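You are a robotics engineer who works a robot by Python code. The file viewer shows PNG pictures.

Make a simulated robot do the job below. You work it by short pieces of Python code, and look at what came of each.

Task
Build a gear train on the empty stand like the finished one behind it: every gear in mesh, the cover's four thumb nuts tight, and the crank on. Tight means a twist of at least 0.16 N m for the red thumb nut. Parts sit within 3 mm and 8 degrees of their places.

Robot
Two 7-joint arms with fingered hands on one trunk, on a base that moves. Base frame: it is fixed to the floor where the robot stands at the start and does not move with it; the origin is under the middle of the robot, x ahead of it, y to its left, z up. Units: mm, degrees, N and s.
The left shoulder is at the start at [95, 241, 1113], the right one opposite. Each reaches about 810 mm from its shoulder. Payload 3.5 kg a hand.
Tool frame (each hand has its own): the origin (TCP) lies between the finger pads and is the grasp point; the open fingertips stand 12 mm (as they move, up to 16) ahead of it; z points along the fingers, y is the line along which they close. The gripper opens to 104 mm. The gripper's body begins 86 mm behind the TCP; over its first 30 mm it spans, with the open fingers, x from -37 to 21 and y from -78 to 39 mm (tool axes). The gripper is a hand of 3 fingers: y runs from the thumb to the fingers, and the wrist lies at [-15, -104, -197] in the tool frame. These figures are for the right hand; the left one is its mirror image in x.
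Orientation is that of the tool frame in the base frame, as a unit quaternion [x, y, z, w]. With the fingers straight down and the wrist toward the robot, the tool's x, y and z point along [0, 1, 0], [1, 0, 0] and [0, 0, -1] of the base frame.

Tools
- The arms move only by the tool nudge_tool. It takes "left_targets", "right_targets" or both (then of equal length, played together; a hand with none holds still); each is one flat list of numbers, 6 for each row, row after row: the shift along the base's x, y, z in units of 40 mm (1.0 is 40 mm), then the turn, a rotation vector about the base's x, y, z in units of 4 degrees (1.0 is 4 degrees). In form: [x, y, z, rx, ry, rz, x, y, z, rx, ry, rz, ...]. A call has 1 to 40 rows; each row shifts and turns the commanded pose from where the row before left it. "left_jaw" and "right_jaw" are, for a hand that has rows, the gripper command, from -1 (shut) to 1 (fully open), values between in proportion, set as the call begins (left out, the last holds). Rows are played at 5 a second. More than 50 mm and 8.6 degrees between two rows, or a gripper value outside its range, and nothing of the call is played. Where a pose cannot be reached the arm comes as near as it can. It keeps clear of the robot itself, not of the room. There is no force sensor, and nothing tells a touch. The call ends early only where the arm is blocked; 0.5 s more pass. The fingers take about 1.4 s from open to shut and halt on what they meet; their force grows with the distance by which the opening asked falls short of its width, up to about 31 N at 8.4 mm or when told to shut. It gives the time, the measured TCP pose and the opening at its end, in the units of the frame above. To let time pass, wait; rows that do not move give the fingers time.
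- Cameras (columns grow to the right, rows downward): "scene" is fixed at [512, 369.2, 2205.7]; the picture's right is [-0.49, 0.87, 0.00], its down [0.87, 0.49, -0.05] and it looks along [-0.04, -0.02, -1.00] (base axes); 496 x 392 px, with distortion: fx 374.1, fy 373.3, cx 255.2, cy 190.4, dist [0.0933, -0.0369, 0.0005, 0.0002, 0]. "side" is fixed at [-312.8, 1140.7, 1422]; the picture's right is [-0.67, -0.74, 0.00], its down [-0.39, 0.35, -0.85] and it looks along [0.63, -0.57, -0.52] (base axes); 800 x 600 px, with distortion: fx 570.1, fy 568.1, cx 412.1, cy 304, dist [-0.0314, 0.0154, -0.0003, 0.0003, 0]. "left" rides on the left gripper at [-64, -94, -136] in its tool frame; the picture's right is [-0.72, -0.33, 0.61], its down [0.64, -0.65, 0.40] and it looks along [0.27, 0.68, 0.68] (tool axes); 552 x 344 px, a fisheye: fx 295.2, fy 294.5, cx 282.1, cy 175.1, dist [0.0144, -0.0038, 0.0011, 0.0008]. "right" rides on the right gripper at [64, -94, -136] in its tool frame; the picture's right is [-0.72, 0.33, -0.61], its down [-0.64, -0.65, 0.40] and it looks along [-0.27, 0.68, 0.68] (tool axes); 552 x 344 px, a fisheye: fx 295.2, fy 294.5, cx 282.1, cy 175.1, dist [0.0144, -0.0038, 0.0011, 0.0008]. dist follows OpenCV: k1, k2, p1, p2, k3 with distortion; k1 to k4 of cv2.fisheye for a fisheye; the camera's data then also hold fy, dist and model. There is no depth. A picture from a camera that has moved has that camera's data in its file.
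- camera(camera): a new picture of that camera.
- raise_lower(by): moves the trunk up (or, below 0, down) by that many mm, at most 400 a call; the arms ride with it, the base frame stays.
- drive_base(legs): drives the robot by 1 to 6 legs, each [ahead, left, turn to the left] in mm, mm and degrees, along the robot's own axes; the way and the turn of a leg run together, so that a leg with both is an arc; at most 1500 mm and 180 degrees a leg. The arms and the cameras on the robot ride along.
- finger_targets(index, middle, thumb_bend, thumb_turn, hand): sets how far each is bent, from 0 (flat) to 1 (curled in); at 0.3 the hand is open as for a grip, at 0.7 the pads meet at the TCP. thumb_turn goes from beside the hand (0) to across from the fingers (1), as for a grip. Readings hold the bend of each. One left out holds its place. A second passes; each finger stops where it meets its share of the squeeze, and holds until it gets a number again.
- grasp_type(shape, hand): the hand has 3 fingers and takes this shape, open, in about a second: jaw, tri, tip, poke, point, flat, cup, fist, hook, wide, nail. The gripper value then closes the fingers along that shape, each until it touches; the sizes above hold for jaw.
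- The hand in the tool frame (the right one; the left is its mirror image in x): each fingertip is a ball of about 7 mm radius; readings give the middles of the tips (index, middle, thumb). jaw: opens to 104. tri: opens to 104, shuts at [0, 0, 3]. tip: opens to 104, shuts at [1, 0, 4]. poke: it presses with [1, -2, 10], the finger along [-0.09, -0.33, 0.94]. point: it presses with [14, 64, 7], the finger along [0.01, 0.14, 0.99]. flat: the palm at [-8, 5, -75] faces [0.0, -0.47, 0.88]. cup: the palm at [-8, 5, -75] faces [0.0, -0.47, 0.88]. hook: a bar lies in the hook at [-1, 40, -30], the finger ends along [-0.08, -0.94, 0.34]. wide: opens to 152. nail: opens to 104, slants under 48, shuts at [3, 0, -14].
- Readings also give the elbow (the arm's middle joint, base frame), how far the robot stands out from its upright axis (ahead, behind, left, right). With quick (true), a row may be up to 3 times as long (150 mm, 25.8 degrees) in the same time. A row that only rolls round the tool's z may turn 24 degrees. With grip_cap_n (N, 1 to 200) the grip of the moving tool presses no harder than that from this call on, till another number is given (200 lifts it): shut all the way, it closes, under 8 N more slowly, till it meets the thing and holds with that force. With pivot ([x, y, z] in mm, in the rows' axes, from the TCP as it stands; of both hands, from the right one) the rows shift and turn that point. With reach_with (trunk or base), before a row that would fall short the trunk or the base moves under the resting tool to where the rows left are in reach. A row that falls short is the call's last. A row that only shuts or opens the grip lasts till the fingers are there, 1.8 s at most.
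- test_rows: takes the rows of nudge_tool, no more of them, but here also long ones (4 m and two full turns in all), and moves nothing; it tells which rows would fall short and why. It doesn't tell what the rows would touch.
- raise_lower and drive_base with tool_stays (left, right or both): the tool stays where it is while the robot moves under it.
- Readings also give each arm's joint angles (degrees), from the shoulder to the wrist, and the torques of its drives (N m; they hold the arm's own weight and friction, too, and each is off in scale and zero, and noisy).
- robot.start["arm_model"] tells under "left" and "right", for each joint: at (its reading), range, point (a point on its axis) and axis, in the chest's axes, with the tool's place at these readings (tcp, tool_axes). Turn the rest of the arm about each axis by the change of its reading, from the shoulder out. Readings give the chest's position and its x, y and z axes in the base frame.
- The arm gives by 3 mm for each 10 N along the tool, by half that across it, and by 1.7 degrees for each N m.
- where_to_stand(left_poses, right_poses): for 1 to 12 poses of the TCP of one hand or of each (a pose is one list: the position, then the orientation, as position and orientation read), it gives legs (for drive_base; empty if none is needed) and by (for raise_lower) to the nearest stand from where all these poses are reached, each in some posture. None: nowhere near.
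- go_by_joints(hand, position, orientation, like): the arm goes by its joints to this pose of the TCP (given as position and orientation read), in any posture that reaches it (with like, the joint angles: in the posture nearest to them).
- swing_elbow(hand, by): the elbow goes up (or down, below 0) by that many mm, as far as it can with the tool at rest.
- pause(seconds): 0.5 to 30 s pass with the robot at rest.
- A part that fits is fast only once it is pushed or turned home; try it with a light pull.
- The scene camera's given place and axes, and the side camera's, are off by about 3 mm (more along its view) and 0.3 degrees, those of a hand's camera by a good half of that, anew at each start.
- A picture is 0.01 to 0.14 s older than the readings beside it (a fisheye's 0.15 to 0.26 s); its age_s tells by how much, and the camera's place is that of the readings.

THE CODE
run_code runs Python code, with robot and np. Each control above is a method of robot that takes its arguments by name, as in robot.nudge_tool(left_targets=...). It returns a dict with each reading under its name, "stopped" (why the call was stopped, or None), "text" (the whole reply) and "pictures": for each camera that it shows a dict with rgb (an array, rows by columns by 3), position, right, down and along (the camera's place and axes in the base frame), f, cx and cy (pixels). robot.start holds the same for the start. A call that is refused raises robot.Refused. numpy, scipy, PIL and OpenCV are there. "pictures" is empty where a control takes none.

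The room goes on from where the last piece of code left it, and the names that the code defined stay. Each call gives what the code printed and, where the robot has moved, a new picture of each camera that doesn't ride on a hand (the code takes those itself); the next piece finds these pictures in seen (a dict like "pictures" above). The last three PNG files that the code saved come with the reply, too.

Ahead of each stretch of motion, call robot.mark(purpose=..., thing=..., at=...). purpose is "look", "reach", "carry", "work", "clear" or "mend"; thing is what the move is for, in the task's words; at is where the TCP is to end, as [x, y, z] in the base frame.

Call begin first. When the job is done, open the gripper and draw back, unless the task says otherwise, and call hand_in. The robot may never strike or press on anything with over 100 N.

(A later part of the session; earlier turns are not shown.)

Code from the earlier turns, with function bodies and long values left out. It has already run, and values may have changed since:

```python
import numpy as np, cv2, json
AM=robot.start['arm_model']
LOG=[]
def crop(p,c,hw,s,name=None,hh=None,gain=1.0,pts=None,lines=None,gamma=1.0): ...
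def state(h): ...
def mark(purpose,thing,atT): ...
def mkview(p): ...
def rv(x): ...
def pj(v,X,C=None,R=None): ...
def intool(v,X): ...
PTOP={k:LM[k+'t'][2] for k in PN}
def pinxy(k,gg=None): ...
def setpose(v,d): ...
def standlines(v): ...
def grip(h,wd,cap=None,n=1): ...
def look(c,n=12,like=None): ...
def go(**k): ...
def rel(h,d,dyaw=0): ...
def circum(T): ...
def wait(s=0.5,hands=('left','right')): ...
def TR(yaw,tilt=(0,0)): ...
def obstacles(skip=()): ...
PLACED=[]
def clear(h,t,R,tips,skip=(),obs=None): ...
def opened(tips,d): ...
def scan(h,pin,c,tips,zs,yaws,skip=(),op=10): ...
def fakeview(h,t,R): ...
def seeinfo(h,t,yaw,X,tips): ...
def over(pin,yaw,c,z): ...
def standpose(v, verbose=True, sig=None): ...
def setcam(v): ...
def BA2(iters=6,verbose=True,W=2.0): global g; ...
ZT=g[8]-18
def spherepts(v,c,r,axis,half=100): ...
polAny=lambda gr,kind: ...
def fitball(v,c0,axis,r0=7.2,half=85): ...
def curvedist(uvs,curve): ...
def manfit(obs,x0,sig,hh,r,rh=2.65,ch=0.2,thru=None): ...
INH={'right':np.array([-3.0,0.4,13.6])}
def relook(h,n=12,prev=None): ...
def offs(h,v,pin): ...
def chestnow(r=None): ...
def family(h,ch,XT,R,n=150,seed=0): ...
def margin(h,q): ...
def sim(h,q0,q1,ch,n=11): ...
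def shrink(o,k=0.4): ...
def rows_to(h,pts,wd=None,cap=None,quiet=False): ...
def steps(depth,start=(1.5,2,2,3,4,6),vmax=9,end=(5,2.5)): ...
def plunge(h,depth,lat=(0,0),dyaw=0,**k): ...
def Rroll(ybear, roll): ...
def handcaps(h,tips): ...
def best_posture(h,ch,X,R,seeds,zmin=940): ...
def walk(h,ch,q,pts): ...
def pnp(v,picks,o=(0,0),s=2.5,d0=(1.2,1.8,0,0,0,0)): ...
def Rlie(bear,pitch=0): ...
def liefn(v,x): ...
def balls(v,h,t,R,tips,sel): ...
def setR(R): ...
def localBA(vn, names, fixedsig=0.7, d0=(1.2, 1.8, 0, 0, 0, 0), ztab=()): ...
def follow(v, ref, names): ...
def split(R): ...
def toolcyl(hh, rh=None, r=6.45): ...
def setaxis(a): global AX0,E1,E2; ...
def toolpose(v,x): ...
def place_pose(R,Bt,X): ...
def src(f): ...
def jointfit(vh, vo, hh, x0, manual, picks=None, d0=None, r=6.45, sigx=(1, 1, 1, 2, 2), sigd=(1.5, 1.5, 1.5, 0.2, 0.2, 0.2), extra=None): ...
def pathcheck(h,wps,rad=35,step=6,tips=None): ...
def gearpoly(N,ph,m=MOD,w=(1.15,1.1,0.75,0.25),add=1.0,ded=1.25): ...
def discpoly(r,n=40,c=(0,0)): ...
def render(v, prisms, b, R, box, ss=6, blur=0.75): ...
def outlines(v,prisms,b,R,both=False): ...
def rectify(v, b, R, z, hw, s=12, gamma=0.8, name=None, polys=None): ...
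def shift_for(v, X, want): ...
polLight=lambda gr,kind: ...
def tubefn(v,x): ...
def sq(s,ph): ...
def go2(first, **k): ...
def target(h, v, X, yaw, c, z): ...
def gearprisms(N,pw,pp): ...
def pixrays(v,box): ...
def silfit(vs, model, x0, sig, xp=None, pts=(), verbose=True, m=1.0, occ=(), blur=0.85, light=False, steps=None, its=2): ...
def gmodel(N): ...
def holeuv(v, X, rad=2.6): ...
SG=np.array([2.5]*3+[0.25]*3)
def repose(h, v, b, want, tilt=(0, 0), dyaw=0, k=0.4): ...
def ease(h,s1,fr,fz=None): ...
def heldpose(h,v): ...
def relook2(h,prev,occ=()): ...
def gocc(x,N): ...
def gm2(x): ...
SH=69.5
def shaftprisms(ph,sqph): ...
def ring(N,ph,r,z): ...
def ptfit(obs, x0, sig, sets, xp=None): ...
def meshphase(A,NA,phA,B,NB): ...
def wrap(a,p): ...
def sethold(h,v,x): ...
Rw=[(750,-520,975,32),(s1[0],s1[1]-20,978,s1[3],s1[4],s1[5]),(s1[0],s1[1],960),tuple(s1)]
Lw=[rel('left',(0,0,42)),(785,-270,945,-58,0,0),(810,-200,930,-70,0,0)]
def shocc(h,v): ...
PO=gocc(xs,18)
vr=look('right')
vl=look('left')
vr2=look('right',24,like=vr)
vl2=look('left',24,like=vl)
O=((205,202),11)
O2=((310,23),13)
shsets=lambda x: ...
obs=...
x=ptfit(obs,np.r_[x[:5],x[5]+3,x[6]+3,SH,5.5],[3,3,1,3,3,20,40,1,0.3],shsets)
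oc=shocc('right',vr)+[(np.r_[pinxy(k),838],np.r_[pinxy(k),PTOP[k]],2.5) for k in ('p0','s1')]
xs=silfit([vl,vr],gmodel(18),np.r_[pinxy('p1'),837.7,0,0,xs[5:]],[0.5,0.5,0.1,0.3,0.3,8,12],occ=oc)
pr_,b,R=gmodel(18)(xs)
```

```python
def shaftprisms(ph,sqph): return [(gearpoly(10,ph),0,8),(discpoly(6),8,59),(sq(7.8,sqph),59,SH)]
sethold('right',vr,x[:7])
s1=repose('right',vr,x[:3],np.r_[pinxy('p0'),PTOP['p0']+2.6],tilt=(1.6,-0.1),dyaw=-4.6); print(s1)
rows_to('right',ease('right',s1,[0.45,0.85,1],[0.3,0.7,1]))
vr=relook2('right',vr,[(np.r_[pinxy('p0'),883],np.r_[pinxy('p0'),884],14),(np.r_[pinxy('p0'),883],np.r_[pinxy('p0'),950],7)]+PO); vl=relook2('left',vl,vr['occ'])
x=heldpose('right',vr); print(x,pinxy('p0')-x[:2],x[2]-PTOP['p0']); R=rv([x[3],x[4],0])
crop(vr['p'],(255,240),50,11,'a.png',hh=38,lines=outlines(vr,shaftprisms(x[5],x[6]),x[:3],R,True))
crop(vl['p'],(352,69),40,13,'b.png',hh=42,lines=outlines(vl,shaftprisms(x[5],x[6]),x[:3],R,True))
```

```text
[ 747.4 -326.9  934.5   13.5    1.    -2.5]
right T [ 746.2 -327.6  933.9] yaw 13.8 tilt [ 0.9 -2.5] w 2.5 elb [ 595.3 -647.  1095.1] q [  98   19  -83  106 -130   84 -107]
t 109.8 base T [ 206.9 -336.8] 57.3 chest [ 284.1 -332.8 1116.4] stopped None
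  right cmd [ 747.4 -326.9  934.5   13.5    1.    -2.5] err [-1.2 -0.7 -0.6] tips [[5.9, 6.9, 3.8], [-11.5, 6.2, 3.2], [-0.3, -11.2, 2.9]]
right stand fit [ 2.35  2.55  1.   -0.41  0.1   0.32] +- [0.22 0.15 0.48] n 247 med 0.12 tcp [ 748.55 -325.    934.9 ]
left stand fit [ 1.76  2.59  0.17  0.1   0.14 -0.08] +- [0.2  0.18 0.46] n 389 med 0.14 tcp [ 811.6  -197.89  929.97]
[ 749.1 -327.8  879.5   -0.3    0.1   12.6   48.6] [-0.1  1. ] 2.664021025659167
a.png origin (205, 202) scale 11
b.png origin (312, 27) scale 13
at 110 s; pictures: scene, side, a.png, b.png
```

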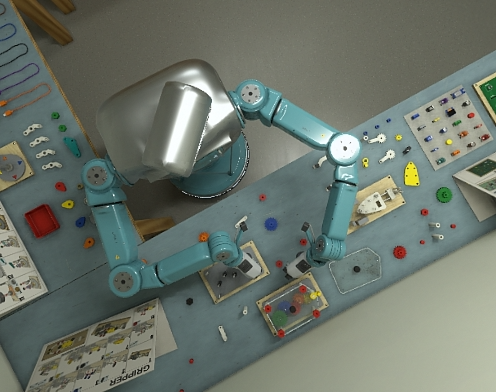

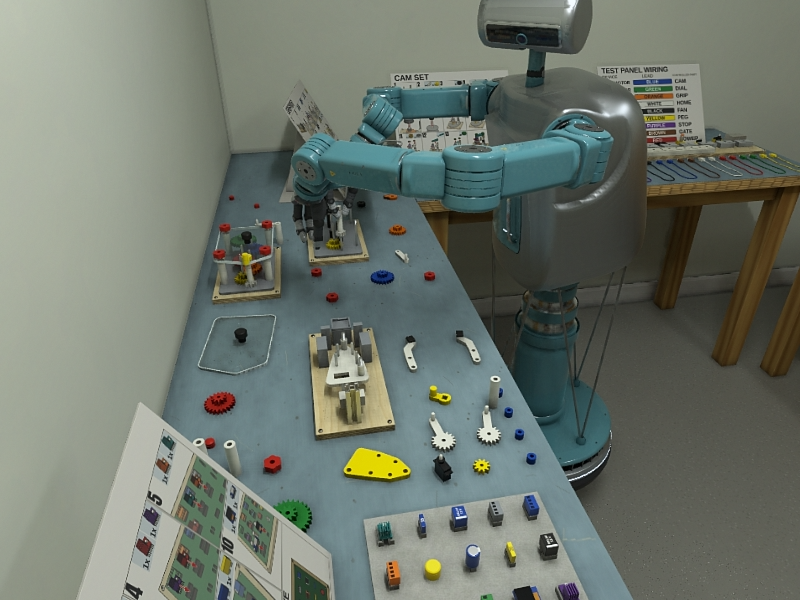

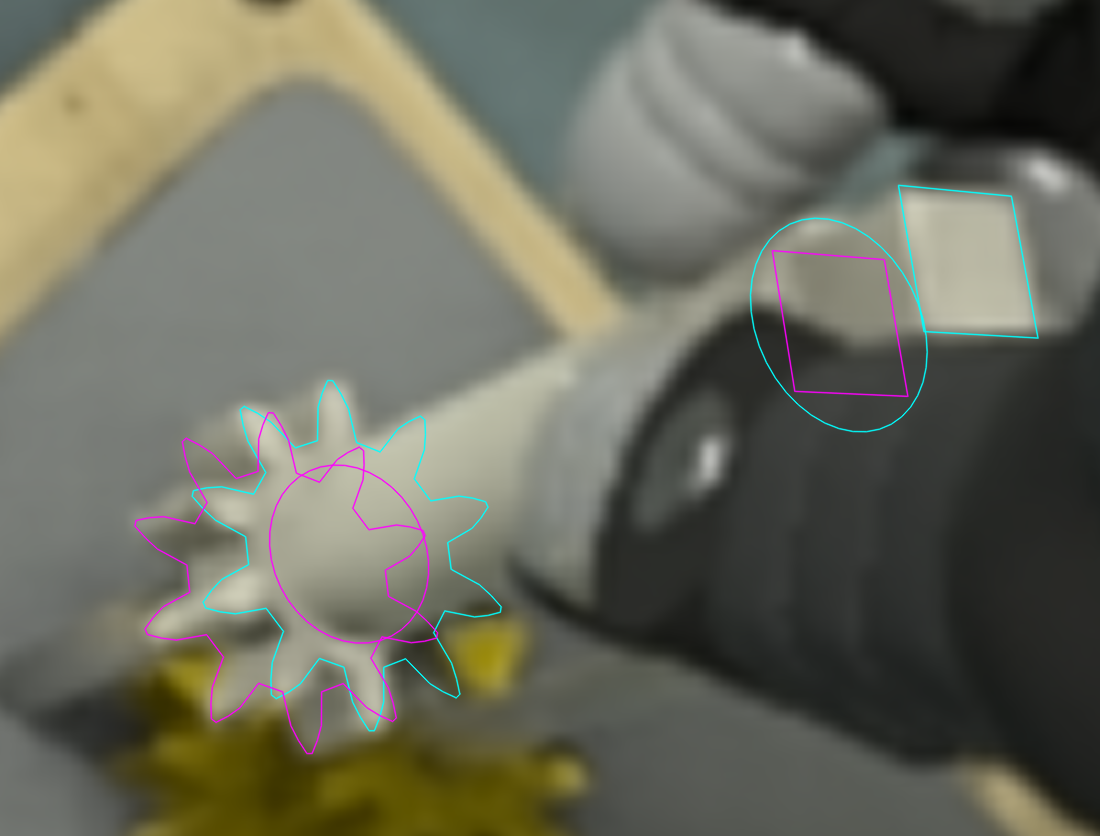

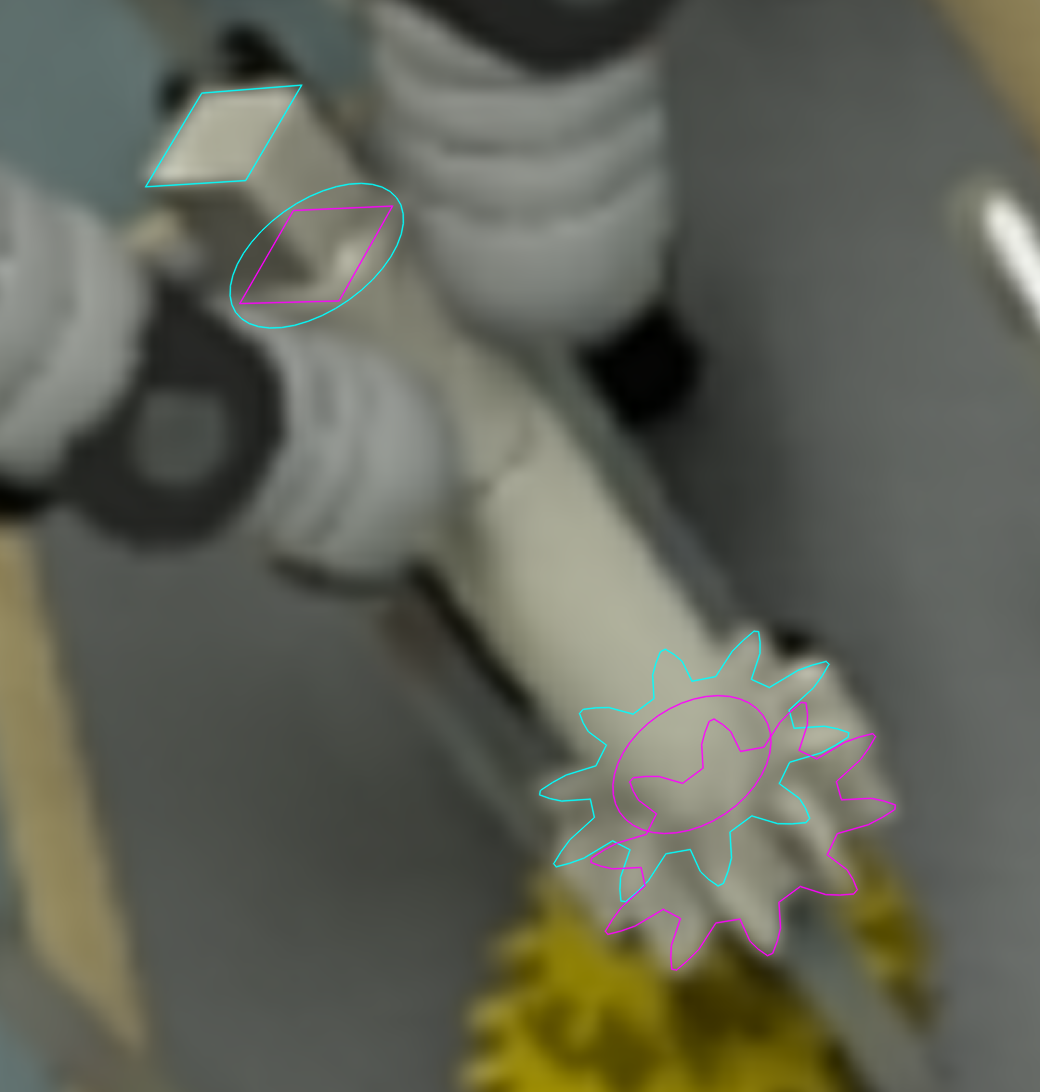

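```python
s=state('right')
rows_to('right',[s+[-0.05,l,z,0,0,0] for l,z in [(0.7,-0.6),(0.8,-2),(0.8,-4),(0.8,-6.5),(0.8,-9.5),(0.8,-12)]])
def both(dz):
    global vr,vl,x
    z=x[2]+dz; oc=[(np.r_[pinxy('p0'),z+4],np.r_[pinxy('p0'),z+5],14),(np.r_[pinxy('p0'),z],np.r_[pinxy('p0'),z+70],7)]+PO
    vr=relook2('right',vr,oc); vl=relook2('left',vl,oc)
    x=heldpose('right',vr); print(x,pinxy('p0')-x[:2],x[2]-PTOP['p0']); R=rv([x[3],x[4],0])
    crop(vr['p'],(255,240),50,11,'a.png',hh=38,lines=outlines(vr,shaftprisms(x[5],x[6]),x[:3],R,True))
    crop(vl['p'],pj(vl,x[:3]+[0,0,28])[0],40,13,'b.png',hh=42,lines=outlines(vl,shaftprisms(x[5],x[6]),x[:3],R,True))
both(-12)
```

```text
right T [ 746.1 -326.2  921.2] yaw 13.8 tilt [ 0.9 -2.5] w 1.3 elb [ 595.3 -644.8 1088.4] q [  97   19  -84  106 -131   84 -106]
t 111.3 base T [ 206.9 -336.8] 57.3 chest [ 284.1 -332.8 1116.4] stopped None
  right cmd [ 747.3 -326.1  922.5   13.5    1.    -2.5] err [-1.3 -0.1 -1.3] tips [[5.9, 6.9, 3.8], [-11.5, 6.2, 3.2], [-0.3, -11.2, 2.9]]
right stand fit [ 2.44  2.13  2.72 -0.08  0.1  -0.01] +- [0.21 0.15 0.47] n 222 med 0.12 tcp [ 748.5  -324.09  923.92]
left stand fit [ 1.17  2.46  0.44  0.09 -0.1  -0.08] +- [0.23 0.18 0.39] n 386 med 0.15 tcp [ 811.09 -197.97  930.14]
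[ 749.  -326.6  868.5    0.     0.1   12.3   48.3] [-0.  -0.2] -8.333974232843389
a.png origin (205, 202) scale 11
b.png origin (320, 38) scale 13
at 111 s; pictures: scene, side, a.png, b.png
```

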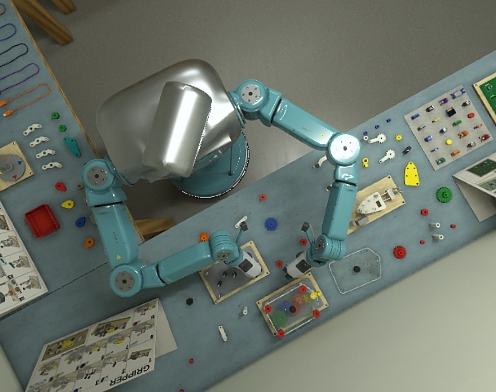

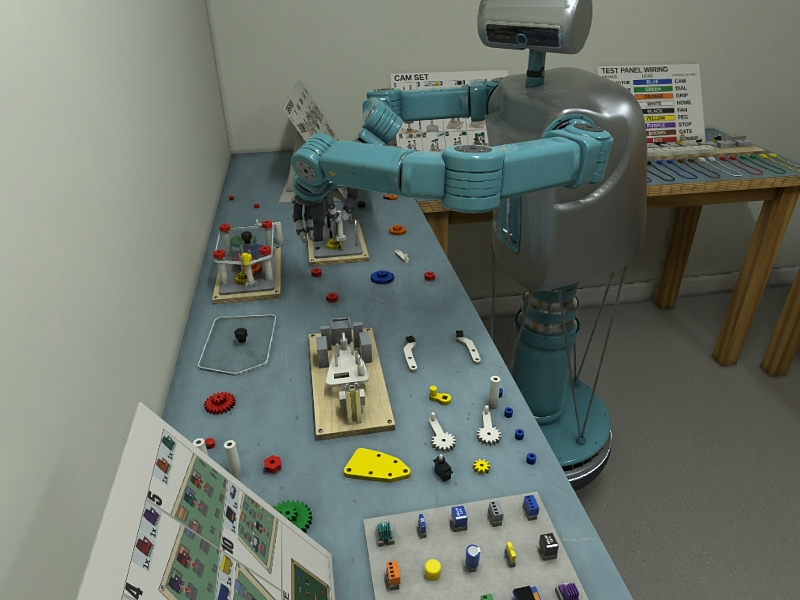

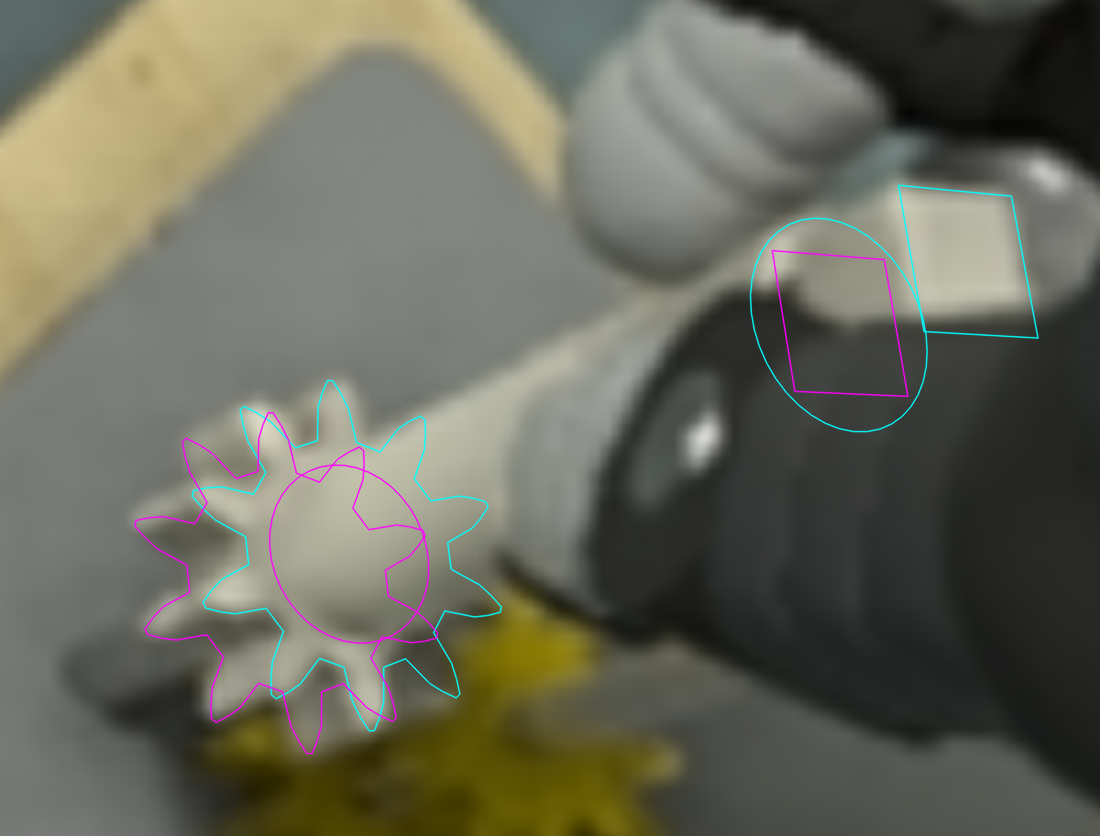

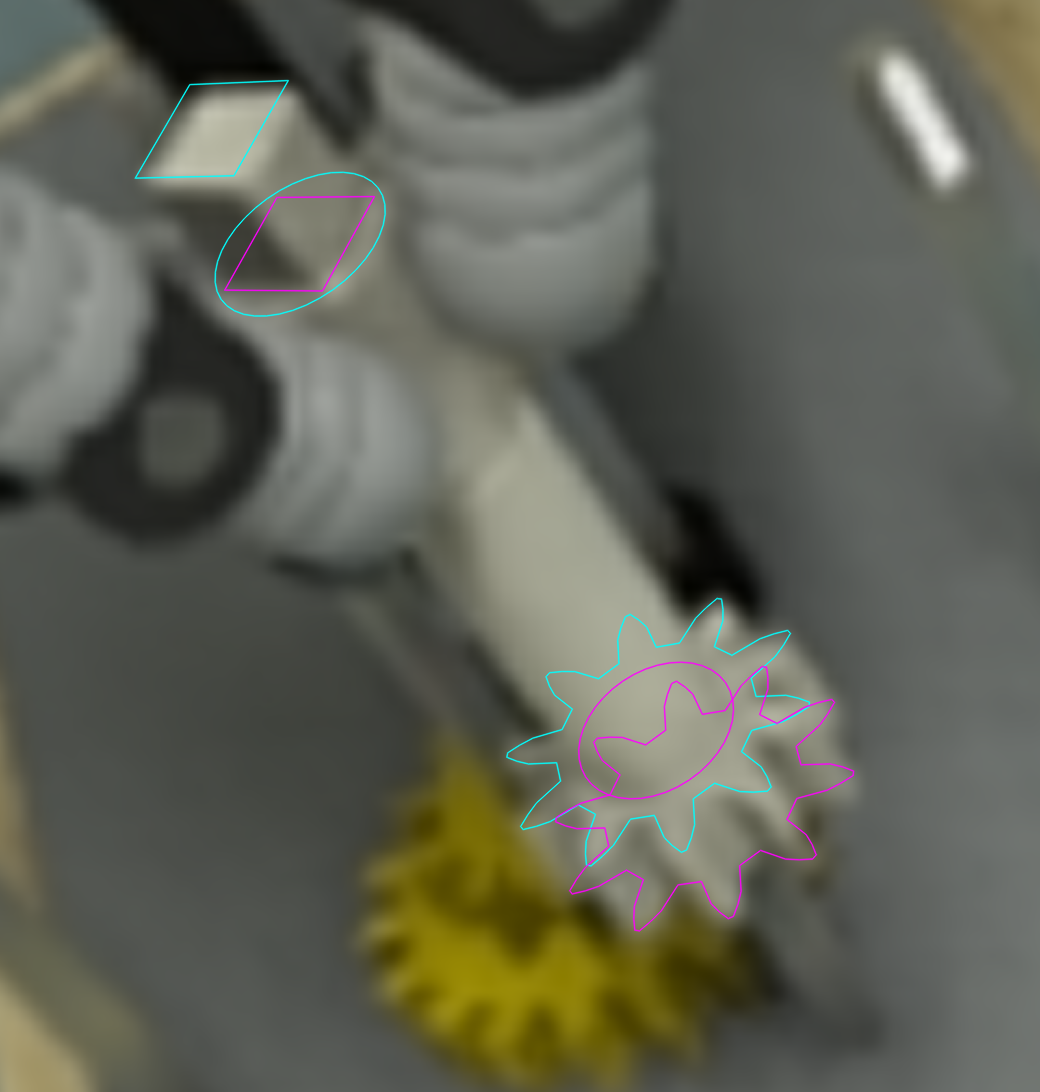

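```python
s=state('right')
rows_to('right',[s+[0,0,-z,0.3,0,0] for z in np.cumsum([4,6,6,4,2,2,2.7,2.6])])
both(-29.8)
```

```text
right T [ 745.1 -326.4  893.6] yaw 13.8 tilt [ 1.  -2.6] w 1.3 elb [ 596.3 -646.7 1073.5] q [  94   19  -86  106 -135   81 -105]
t 113.2 base T [ 206.9 -336.8] 57.3 chest [ 283.9 -332.8 1116.5] stopped None
  right cmd [ 747.3 -326.1  893.2   13.8    1.    -2.5] err [-2.2 -0.4  0.4] tips [[5.9, 6.9, 3.8], [-11.5, 6.2, 3.2], [-0.3, -10.6, 3.5]]
right stand fit [ 2.54  2.4   1.58 -0.04  0.07  0.01] +- [0.11 0.11 0.48] n 169 med 0.10 tcp [ 747.68 -324.05  895.18]
left stand fit [ 1.9   2.7   0.04  0.05  0.17 -0.08] +- [0.26 0.19 0.39] n 335 med 0.14 tcp [ 811.61 -197.75  929.94]
[ 748.3 -326.5  839.7    0.1   -0.    12.3   48.3] [ 0.7 -0.4] -37.078451493863895
a.png origin (205, 202) scale 11
b.png origin (335, 57) scale 13
at 113 s; pictures: scene, side, a.png, b.png
```

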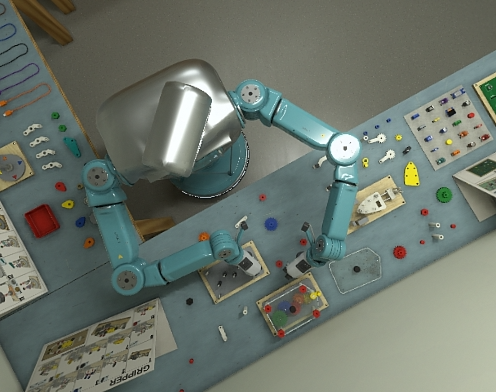

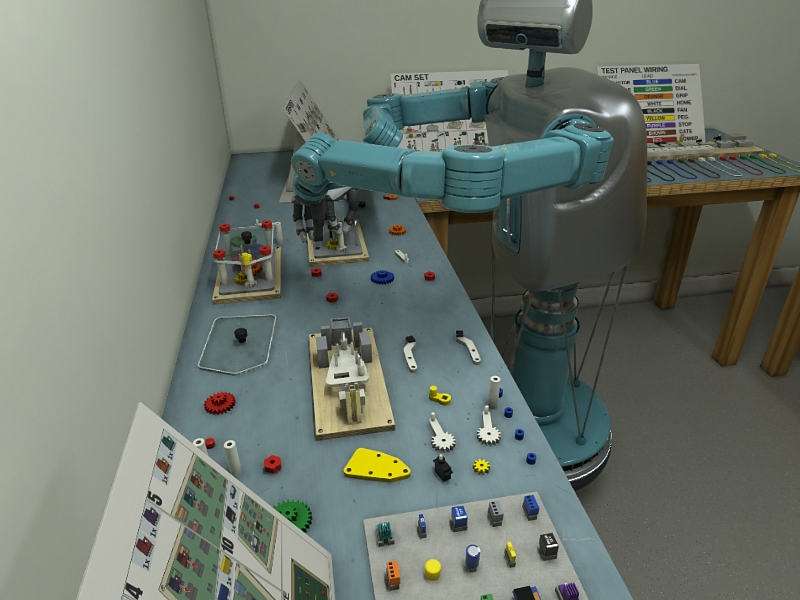

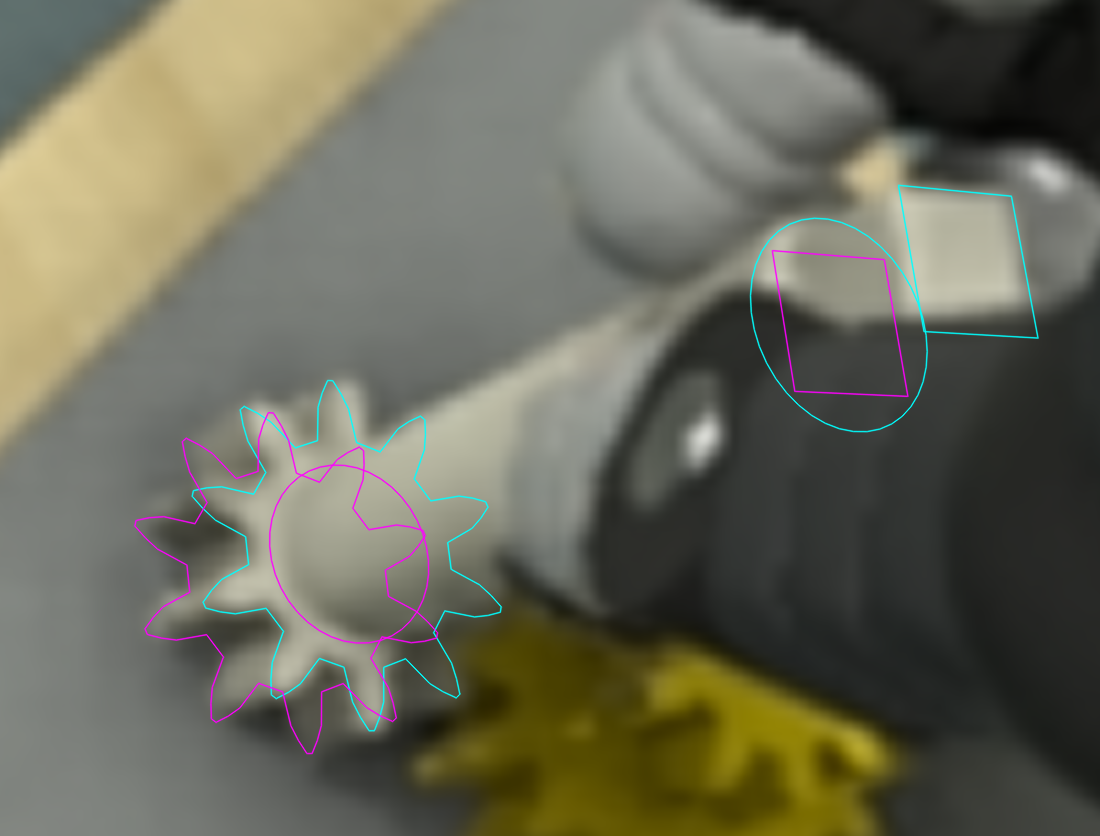

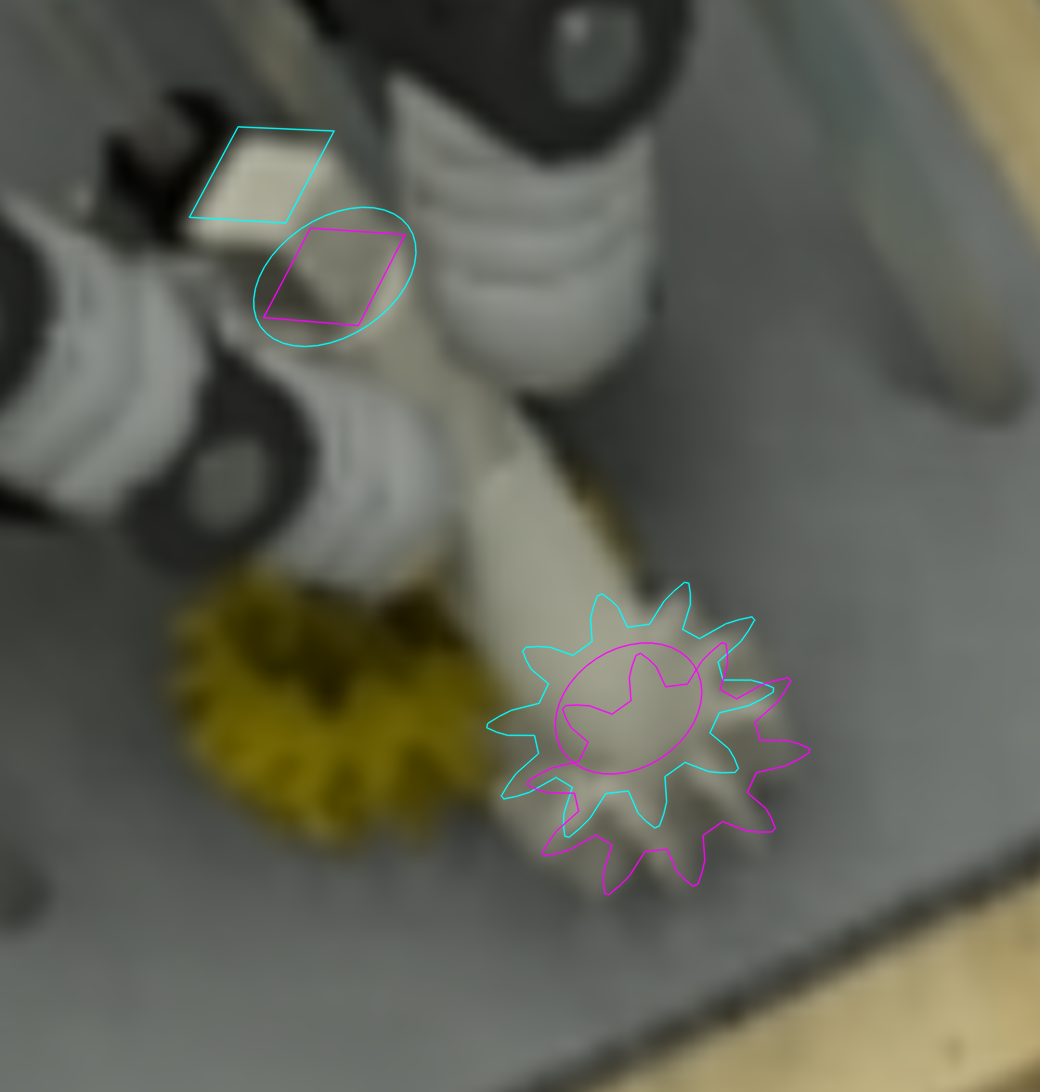

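```python
mark('clear','input shaft',rel('right',(0,0,40)))
grip('right',18)
PLACED.append((np.r_[pinxy('p0'),838],np.r_[pinxy('p0'),902],6,'shaft'))
TG={'left':[[-6.8,18.4,3.8],[10.7,19,4],[0,-17,2.8]],'right':[[6.8,18.4,3.8],[-10.7,19,4],[0,-17,2.8]]}
scan('right','p2',[-1,1],TG['right'],[890,876,867],range(-40,41,5),op=7)
Oc=np.array([600,-443.6,ZT])
Rw=[rel('right',(0,0,42)),(660,-380,945,0,0,0),(600,-445,915,-15),(598,-445.6,872,-17)]
pathcheck('right',Rw,rad=22)
p=[p for p in LOG if p['cam']=='right' and abs(p['r']['time']-83.9)<0.05][0]; v=mkview(p); setpose(v,np.array([2.94,2.86,-1.37,0.06,0.04,0.21])); rectify(v,Oc,np.eye(3),17,26,s=16,name='a.png',polys=[gearpoly(10,0)])
```

```text
right T [ 745.2 -325.9  893.3] yaw 13.8 tilt [ 0.9 -2.5] w 15.2 elb [ 596.8 -645.5 1072.3] q [  94   19  -86  106 -135   81 -105]
t 114.5 base T [ 206.9 -336.8] 57.3 chest [ 284.1 -332.8 1116.4] stopped None
tips [[6.6, 15.5, 4.0], [-12.0, 16.1, 3.9], [0.4, -17.0, 3.0]] bend [0.63, 0.63, 0.64, 1.0]
right p2 yaw -40 [(-8.3, 'p3'), (-8.3, 'p3'), (-8.3, 'p3')]
right p2 yaw -35 [(-8.6, 'p3'), (-8.6, 'p3'), (-8.6, 'p3')]
right p2 yaw -30 [(-5.9, 'p3'), (-5.9, 'p3'), (-5.9, 'p3')]
right p2 yaw -25 [(-3.3, 'p3'), (-3.3, 'p3'), (-3.3, 'p3')]
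right p2 yaw -20 [(-0.8, 'p3'), (-0.8, 'p3'), (-0.8, 'p3')]
right p2 yaw -15 [(1.6, 'p3'), (1.6, 'p3'), (1.6, 'p3')]
right p2 yaw -10 [(3.9, 'p3'), (3.9, 'p3'), (3.9, 'p3')]
right p2 yaw -5 [(6.0, 'p3'), (6.0, 'p3'), (6.0, 'p3')]
right p2 yaw 0 [(7.9, 'p3'), (7.9, 'p3'), (7.9, 'p3')]
right p2 yaw 5 [(6.9, 'p1'), (6.7, 'p1'), (6.7, 'p1')]
right p2 yaw 10 [(4.8, 'p1'), (4.3, 'p1'), (4.3, 'p1')]
right p2 yaw 15 [(2.5, 'p1'), (1.8, 'p1'), (1.8, 'p1')]
right p2 yaw 20 [(0.2, 'p1'), (-0.6, 'p1'), (-0.6, 'p1')]
right p2 yaw 25 [(-2.1, 'p1'), (-3.1, 'p1'), (-3.1, 'p1')]
right p2 yaw 30 [(-4.1, 'p1'), (-5.5, 'p1'), (-5.5, 'p1')]
right p2 yaw 35 [(-5.9, 'p1'), (-8.1, 'p1'), (-8.1, 'p1')]
right p2 yaw 40 [(-7.4, 'p1'), (-10.7, 'p1'), (-10.7, 'p1')]
right [ 747. -326.  893.   14.    1.   -2.] q [  94   19  -86  106 -135   81 -105] e 0.0 elbow [ 595. -645. 1074.] (2.8, 'shaft')
right [ 670. -374.  943.    2.    0.   -0.] q [  99   23  -81  125 -126  102  -87] e 0.0 elbow [ 590. -668. 1100.] (40.7, 's1')
right [ 599. -445.  888.  -16.    0.    0.] q [ 105   27  -98  140 -122  107  -54] e 9.2 elbow [ 583. -688. 1120.] (69.7, 's4')
right [ 598. -446.  872.  -17.    0.    0.] q [ 106   27 -104  140 -124  105  -51] e 7.5 elbow [ 584. -684. 1122.] (68.6, 's4')
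worst (5.1, 'shaft', array([ 747., -326.,  914.,   14.,    1.,   -2.]))
at 115 s; pictures: scene, side, a.png
```

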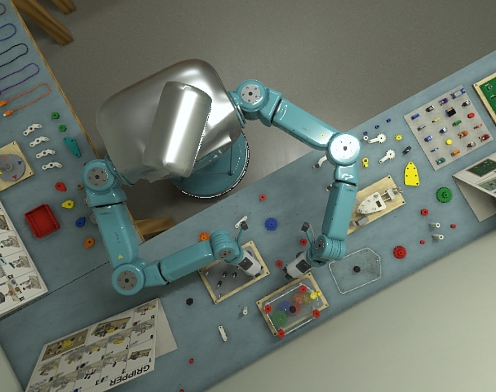

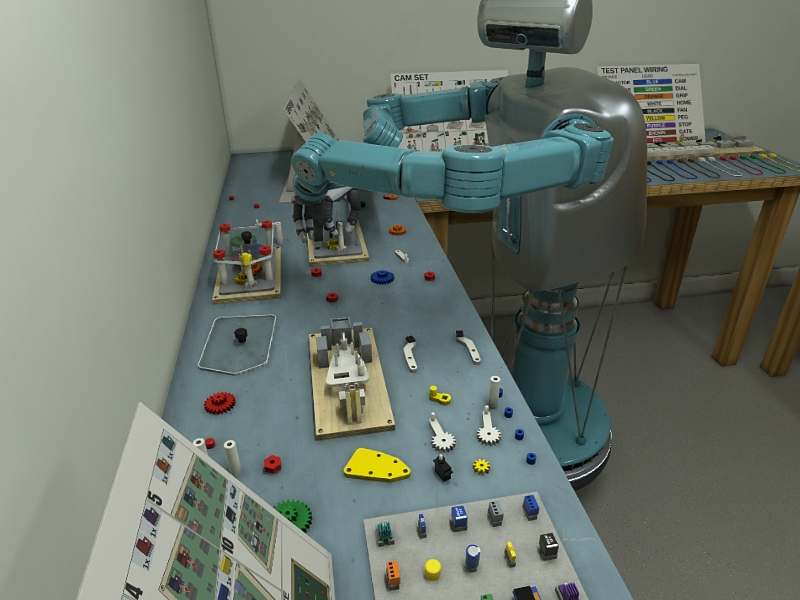

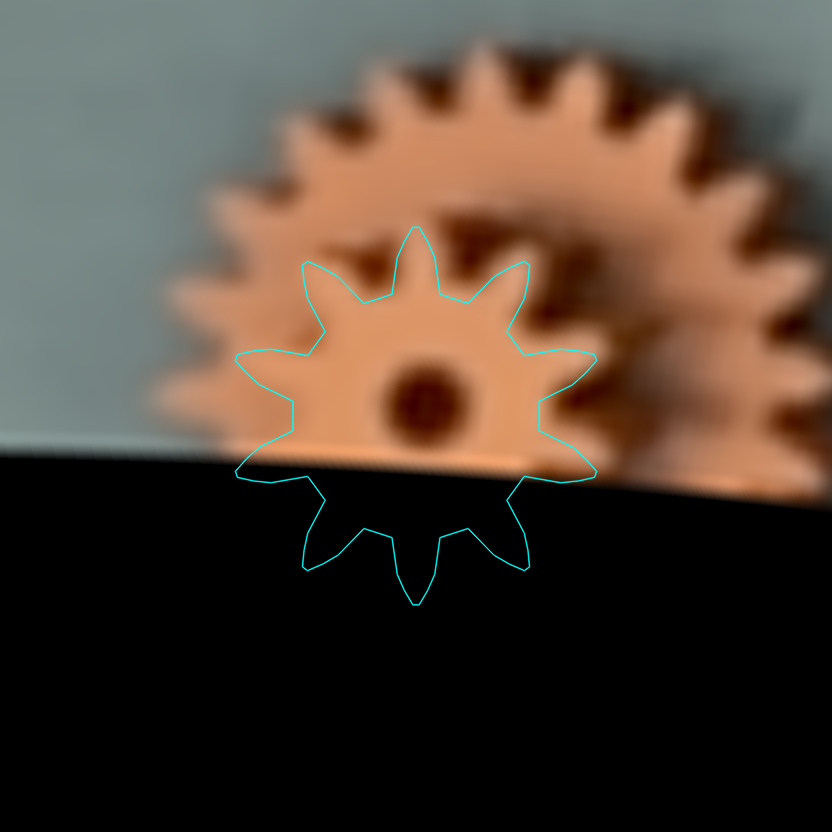

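```python
print(AM['right']['range']); print(AM['left']['range'])
for y in (-12.5,-48.5):
    Rw=[rel('right',(0,0,42)),(660,-380,945,(y+14)/2,0,0),(600,-445,915,y),(598,-445.6,872,y),(598,-445.6,839,y)]
    pathcheck('right',Rw,rad=22,step=4); go(R=Rw,rad=22,test=True)
```

```text
[[-66.0, 170.0], [-23.0, 147.0], [-147.0, 147.0], [2.0, 144.0], [-164.0, 164.0], [-115.0, 115.0], [-172.0, 172.0]]
[[-66.0, 170.0], [-23.0, 147.0], [-147.0, 147.0], [2.0, 144.0], [-164.0, 164.0], [-115.0, 115.0], [-172.0, 172.0]]
right [ 747. -326.  893.   14.    1.   -2.] q [  94   19  -86  106 -135   81 -105] e 0.0 elbow [ 595. -645. 1074.] (2.8, 'shaft')
right [ 706. -352.  940.    8.    1.   -1.] q [  99   22  -82  117 -128   94  -97] e 0.0 elbow [ 593. -660. 1099.] (26.3, 's1')
right [ 640. -402.  935.   -4.    0.    0.] q [  98   26  -81  133 -125  108  -79] e 0.0 elbow [ 585. -683. 1094.] (67.0, 's1')
right [ 599. -445.  888.  -12.    0.    0.] q [ 103   29  -97  140 -124  107  -59] e 10.8 elbow [ 580. -696. 1112.] (68.4, 's4')
right [ 598. -446.  846.  -12.    0.    0.] q [ 104   28 -109  140 -132  100  -53] e 5.8 elbow [ 582. -691. 1111.] (66.9, 's4')
worst (5.1, 'shaft', array([ 747., -326.,  914.,   14.,    1.,   -2.]))
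9 rows: every row is in reach
right fingertips at the last pose, as now bent (base frame): [[702.0, 282.0, 835.0], [716.0, 269.0, 835.0], [684.0, 254.0, 836.0]]
right [ 747. -326.  893.   14.    1.   -2.] q [  94   19  -86  106 -135   81 -105] e 0.0 elbow [ 595. -645. 1074.] (2.8, 'shaft')
right [ 718. -344.  938.    4.    1.   -2.] q [  99   19  -82  113 -129   95  -94] e 0.0 elbow [ 597. -645. 1098.] (24.2, 'shaft')
right [ 674. -372.  943.  -12.    0.   -0.] q [  98   18  -81  121 -125  112  -75] e 0.0 elbow [ 598. -639. 1097.] (38.9, 's1')
right [ 639. -403.  934.  -28.    0.    0.] q [ 110   18  -93  126 -111  111  -48] e 0.0 elbow [ 596. -640. 1152.] (74.2, 's4')
right [ 608. -436.  918.  -44.    0.    0.] q [ 113   18  -99  130 -101  113  -26] e 0.0 elbow [ 594. -640. 1165.] (81.9, 's4')
right [ 598. -446.  841.  -48.    0.    0.] q [ 105   16 -109  129 -111  109  -18] e 0.0 elbow [ 600. -632. 1119.] (76.9, 's4')
worst (5.1, 'shaft', array([ 747., -326.,  914.,   14.,    1.,   -2.]))
12 rows: every row is in reach
right fingertips at the last pose, as now bent (base frame): [[710.0, 275.0, 835.0], [714.0, 256.0, 835.0], [679.0, 263.0, 836.0]]
at 115 s; pictures: scene, side
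```

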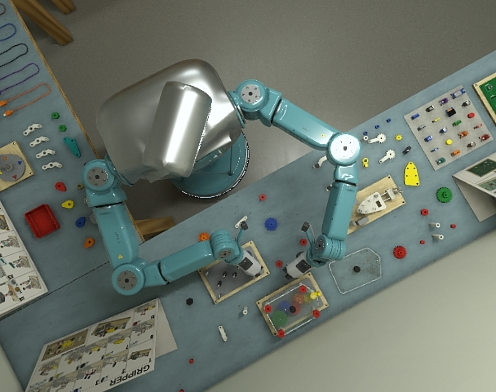

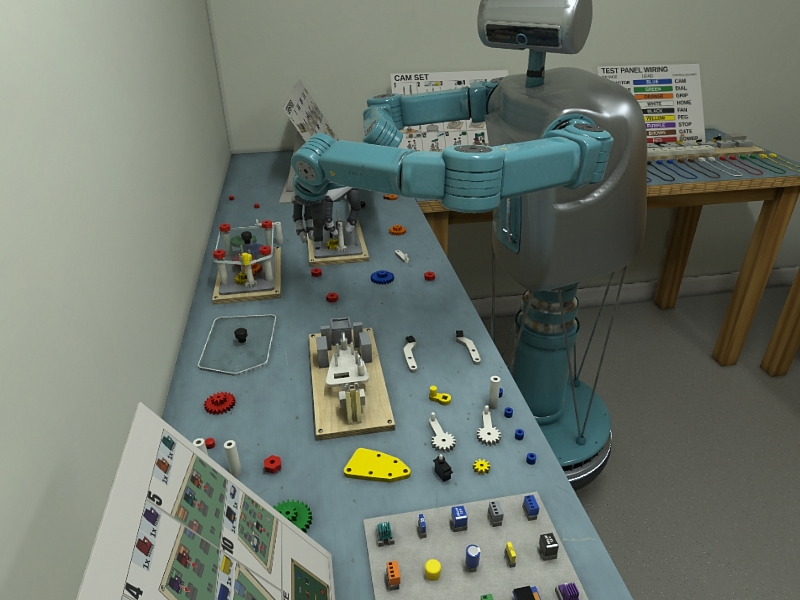

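```python
mark('reach','orange gear',(599,-446,839.5))
go(R=[rel('right',(0,0,30))],v=20,ra=1.5,rb=0.3,quiet=True)
Rw=[rel('right',(-4,-2,14)),(660,-380,940,-3,0,0),(601,-444,900,-15),(599.5,-446.5,868,-16)]
go(R=Rw,rad=22,rw=42,ra=0.7)
vr=look('right'); setpose(vr,np.array([2.2,2.6,0.5,0,0,0.1])); vr['occ']=PO+[(np.r_[pinxy('p0'),842],np.r_[pinxy('p0'),843],14),(np.r_[pinxy('p0'),838],np.r_[pinxy('p0'),907],7)]; PO=vr['occ']; standpose(vr,sig=SG)
crop(vr['p'],(276,172),276,2.5,'a.png',hh=172,lines=standlines(vr),gamma=0.8)
xo=silfit([vr],gmodel(20),np.r_[600.6,-444.2,ZT,0,0,1.5,1.5],[2,2,0.05,0.05,0.05,5,8]); pr_,b,R=gmodel(20)(xo)
crop(vr['p'],pj(vr,b+[0,0,8])[0],42,11,'b.png',gamma=0.8,lines=outlines(vr,pr_,b,R))
vl=relook2('left',vl,PO); crop(vl['p'],(375,105),45,11,'c.png',gamma=0.8,lines=outlines(vl,shaftprisms(10.5,46.5),np.r_[pinxy('p0'),837.7],np.eye(3)))
```

```text
> right joints allow a turn about the tool's z of: [120.0, -50.0]
right T [ 598.4 -447.1  868.7] yaw -16.0 tilt [-0.   0.1] w 38.2 elb [ 578.4 -687.2 1142.1] q [ 110   27 -109  142 -125  100  -48]
t 117.3 base T [ 206.8 -336.8] 57.3 chest [ 284.  -332.7 1116.6] stopped None
  right cmd [ 599.5 -446.5  868.   -16.     0.     0. ] err [-1.1 -0.6  0.7] tips [[5.6, 28.2, 3.2], [-10.6, 28.4, 4.1], [-0.5, -28.0, 3.3]]
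  > right joints allow a turn about the tool's z of: [260.0, 0.0]
right stand fit [1.14 1.71 1.03 0.11 0.11 0.03] +- [0.12 0.21 0.3 ] n 382 med 0.17 tcp [ 599.56 -445.41  869.73]
a.png origin (0, 0) scale 2.5
fit [ 600.1  -444.47  819.65    0.01    0.01    1.85    4.77] +- [0.05 0.05 0.05 0.05 0.05 0.14 4.15] n [951] rms 0.32
b.png origin (195, 202) scale 11
left stand fit [ 1.69  2.35  0.51  0.06  0.1  -0.12] +- [0.16 0.15 0.34] n 540 med 0.14 tcp [ 811.98 -197.73  929.91]
c.png origin (330, 60) scale 11
at 117 s; pictures: scene, side, a.png, b.png, c.png
```

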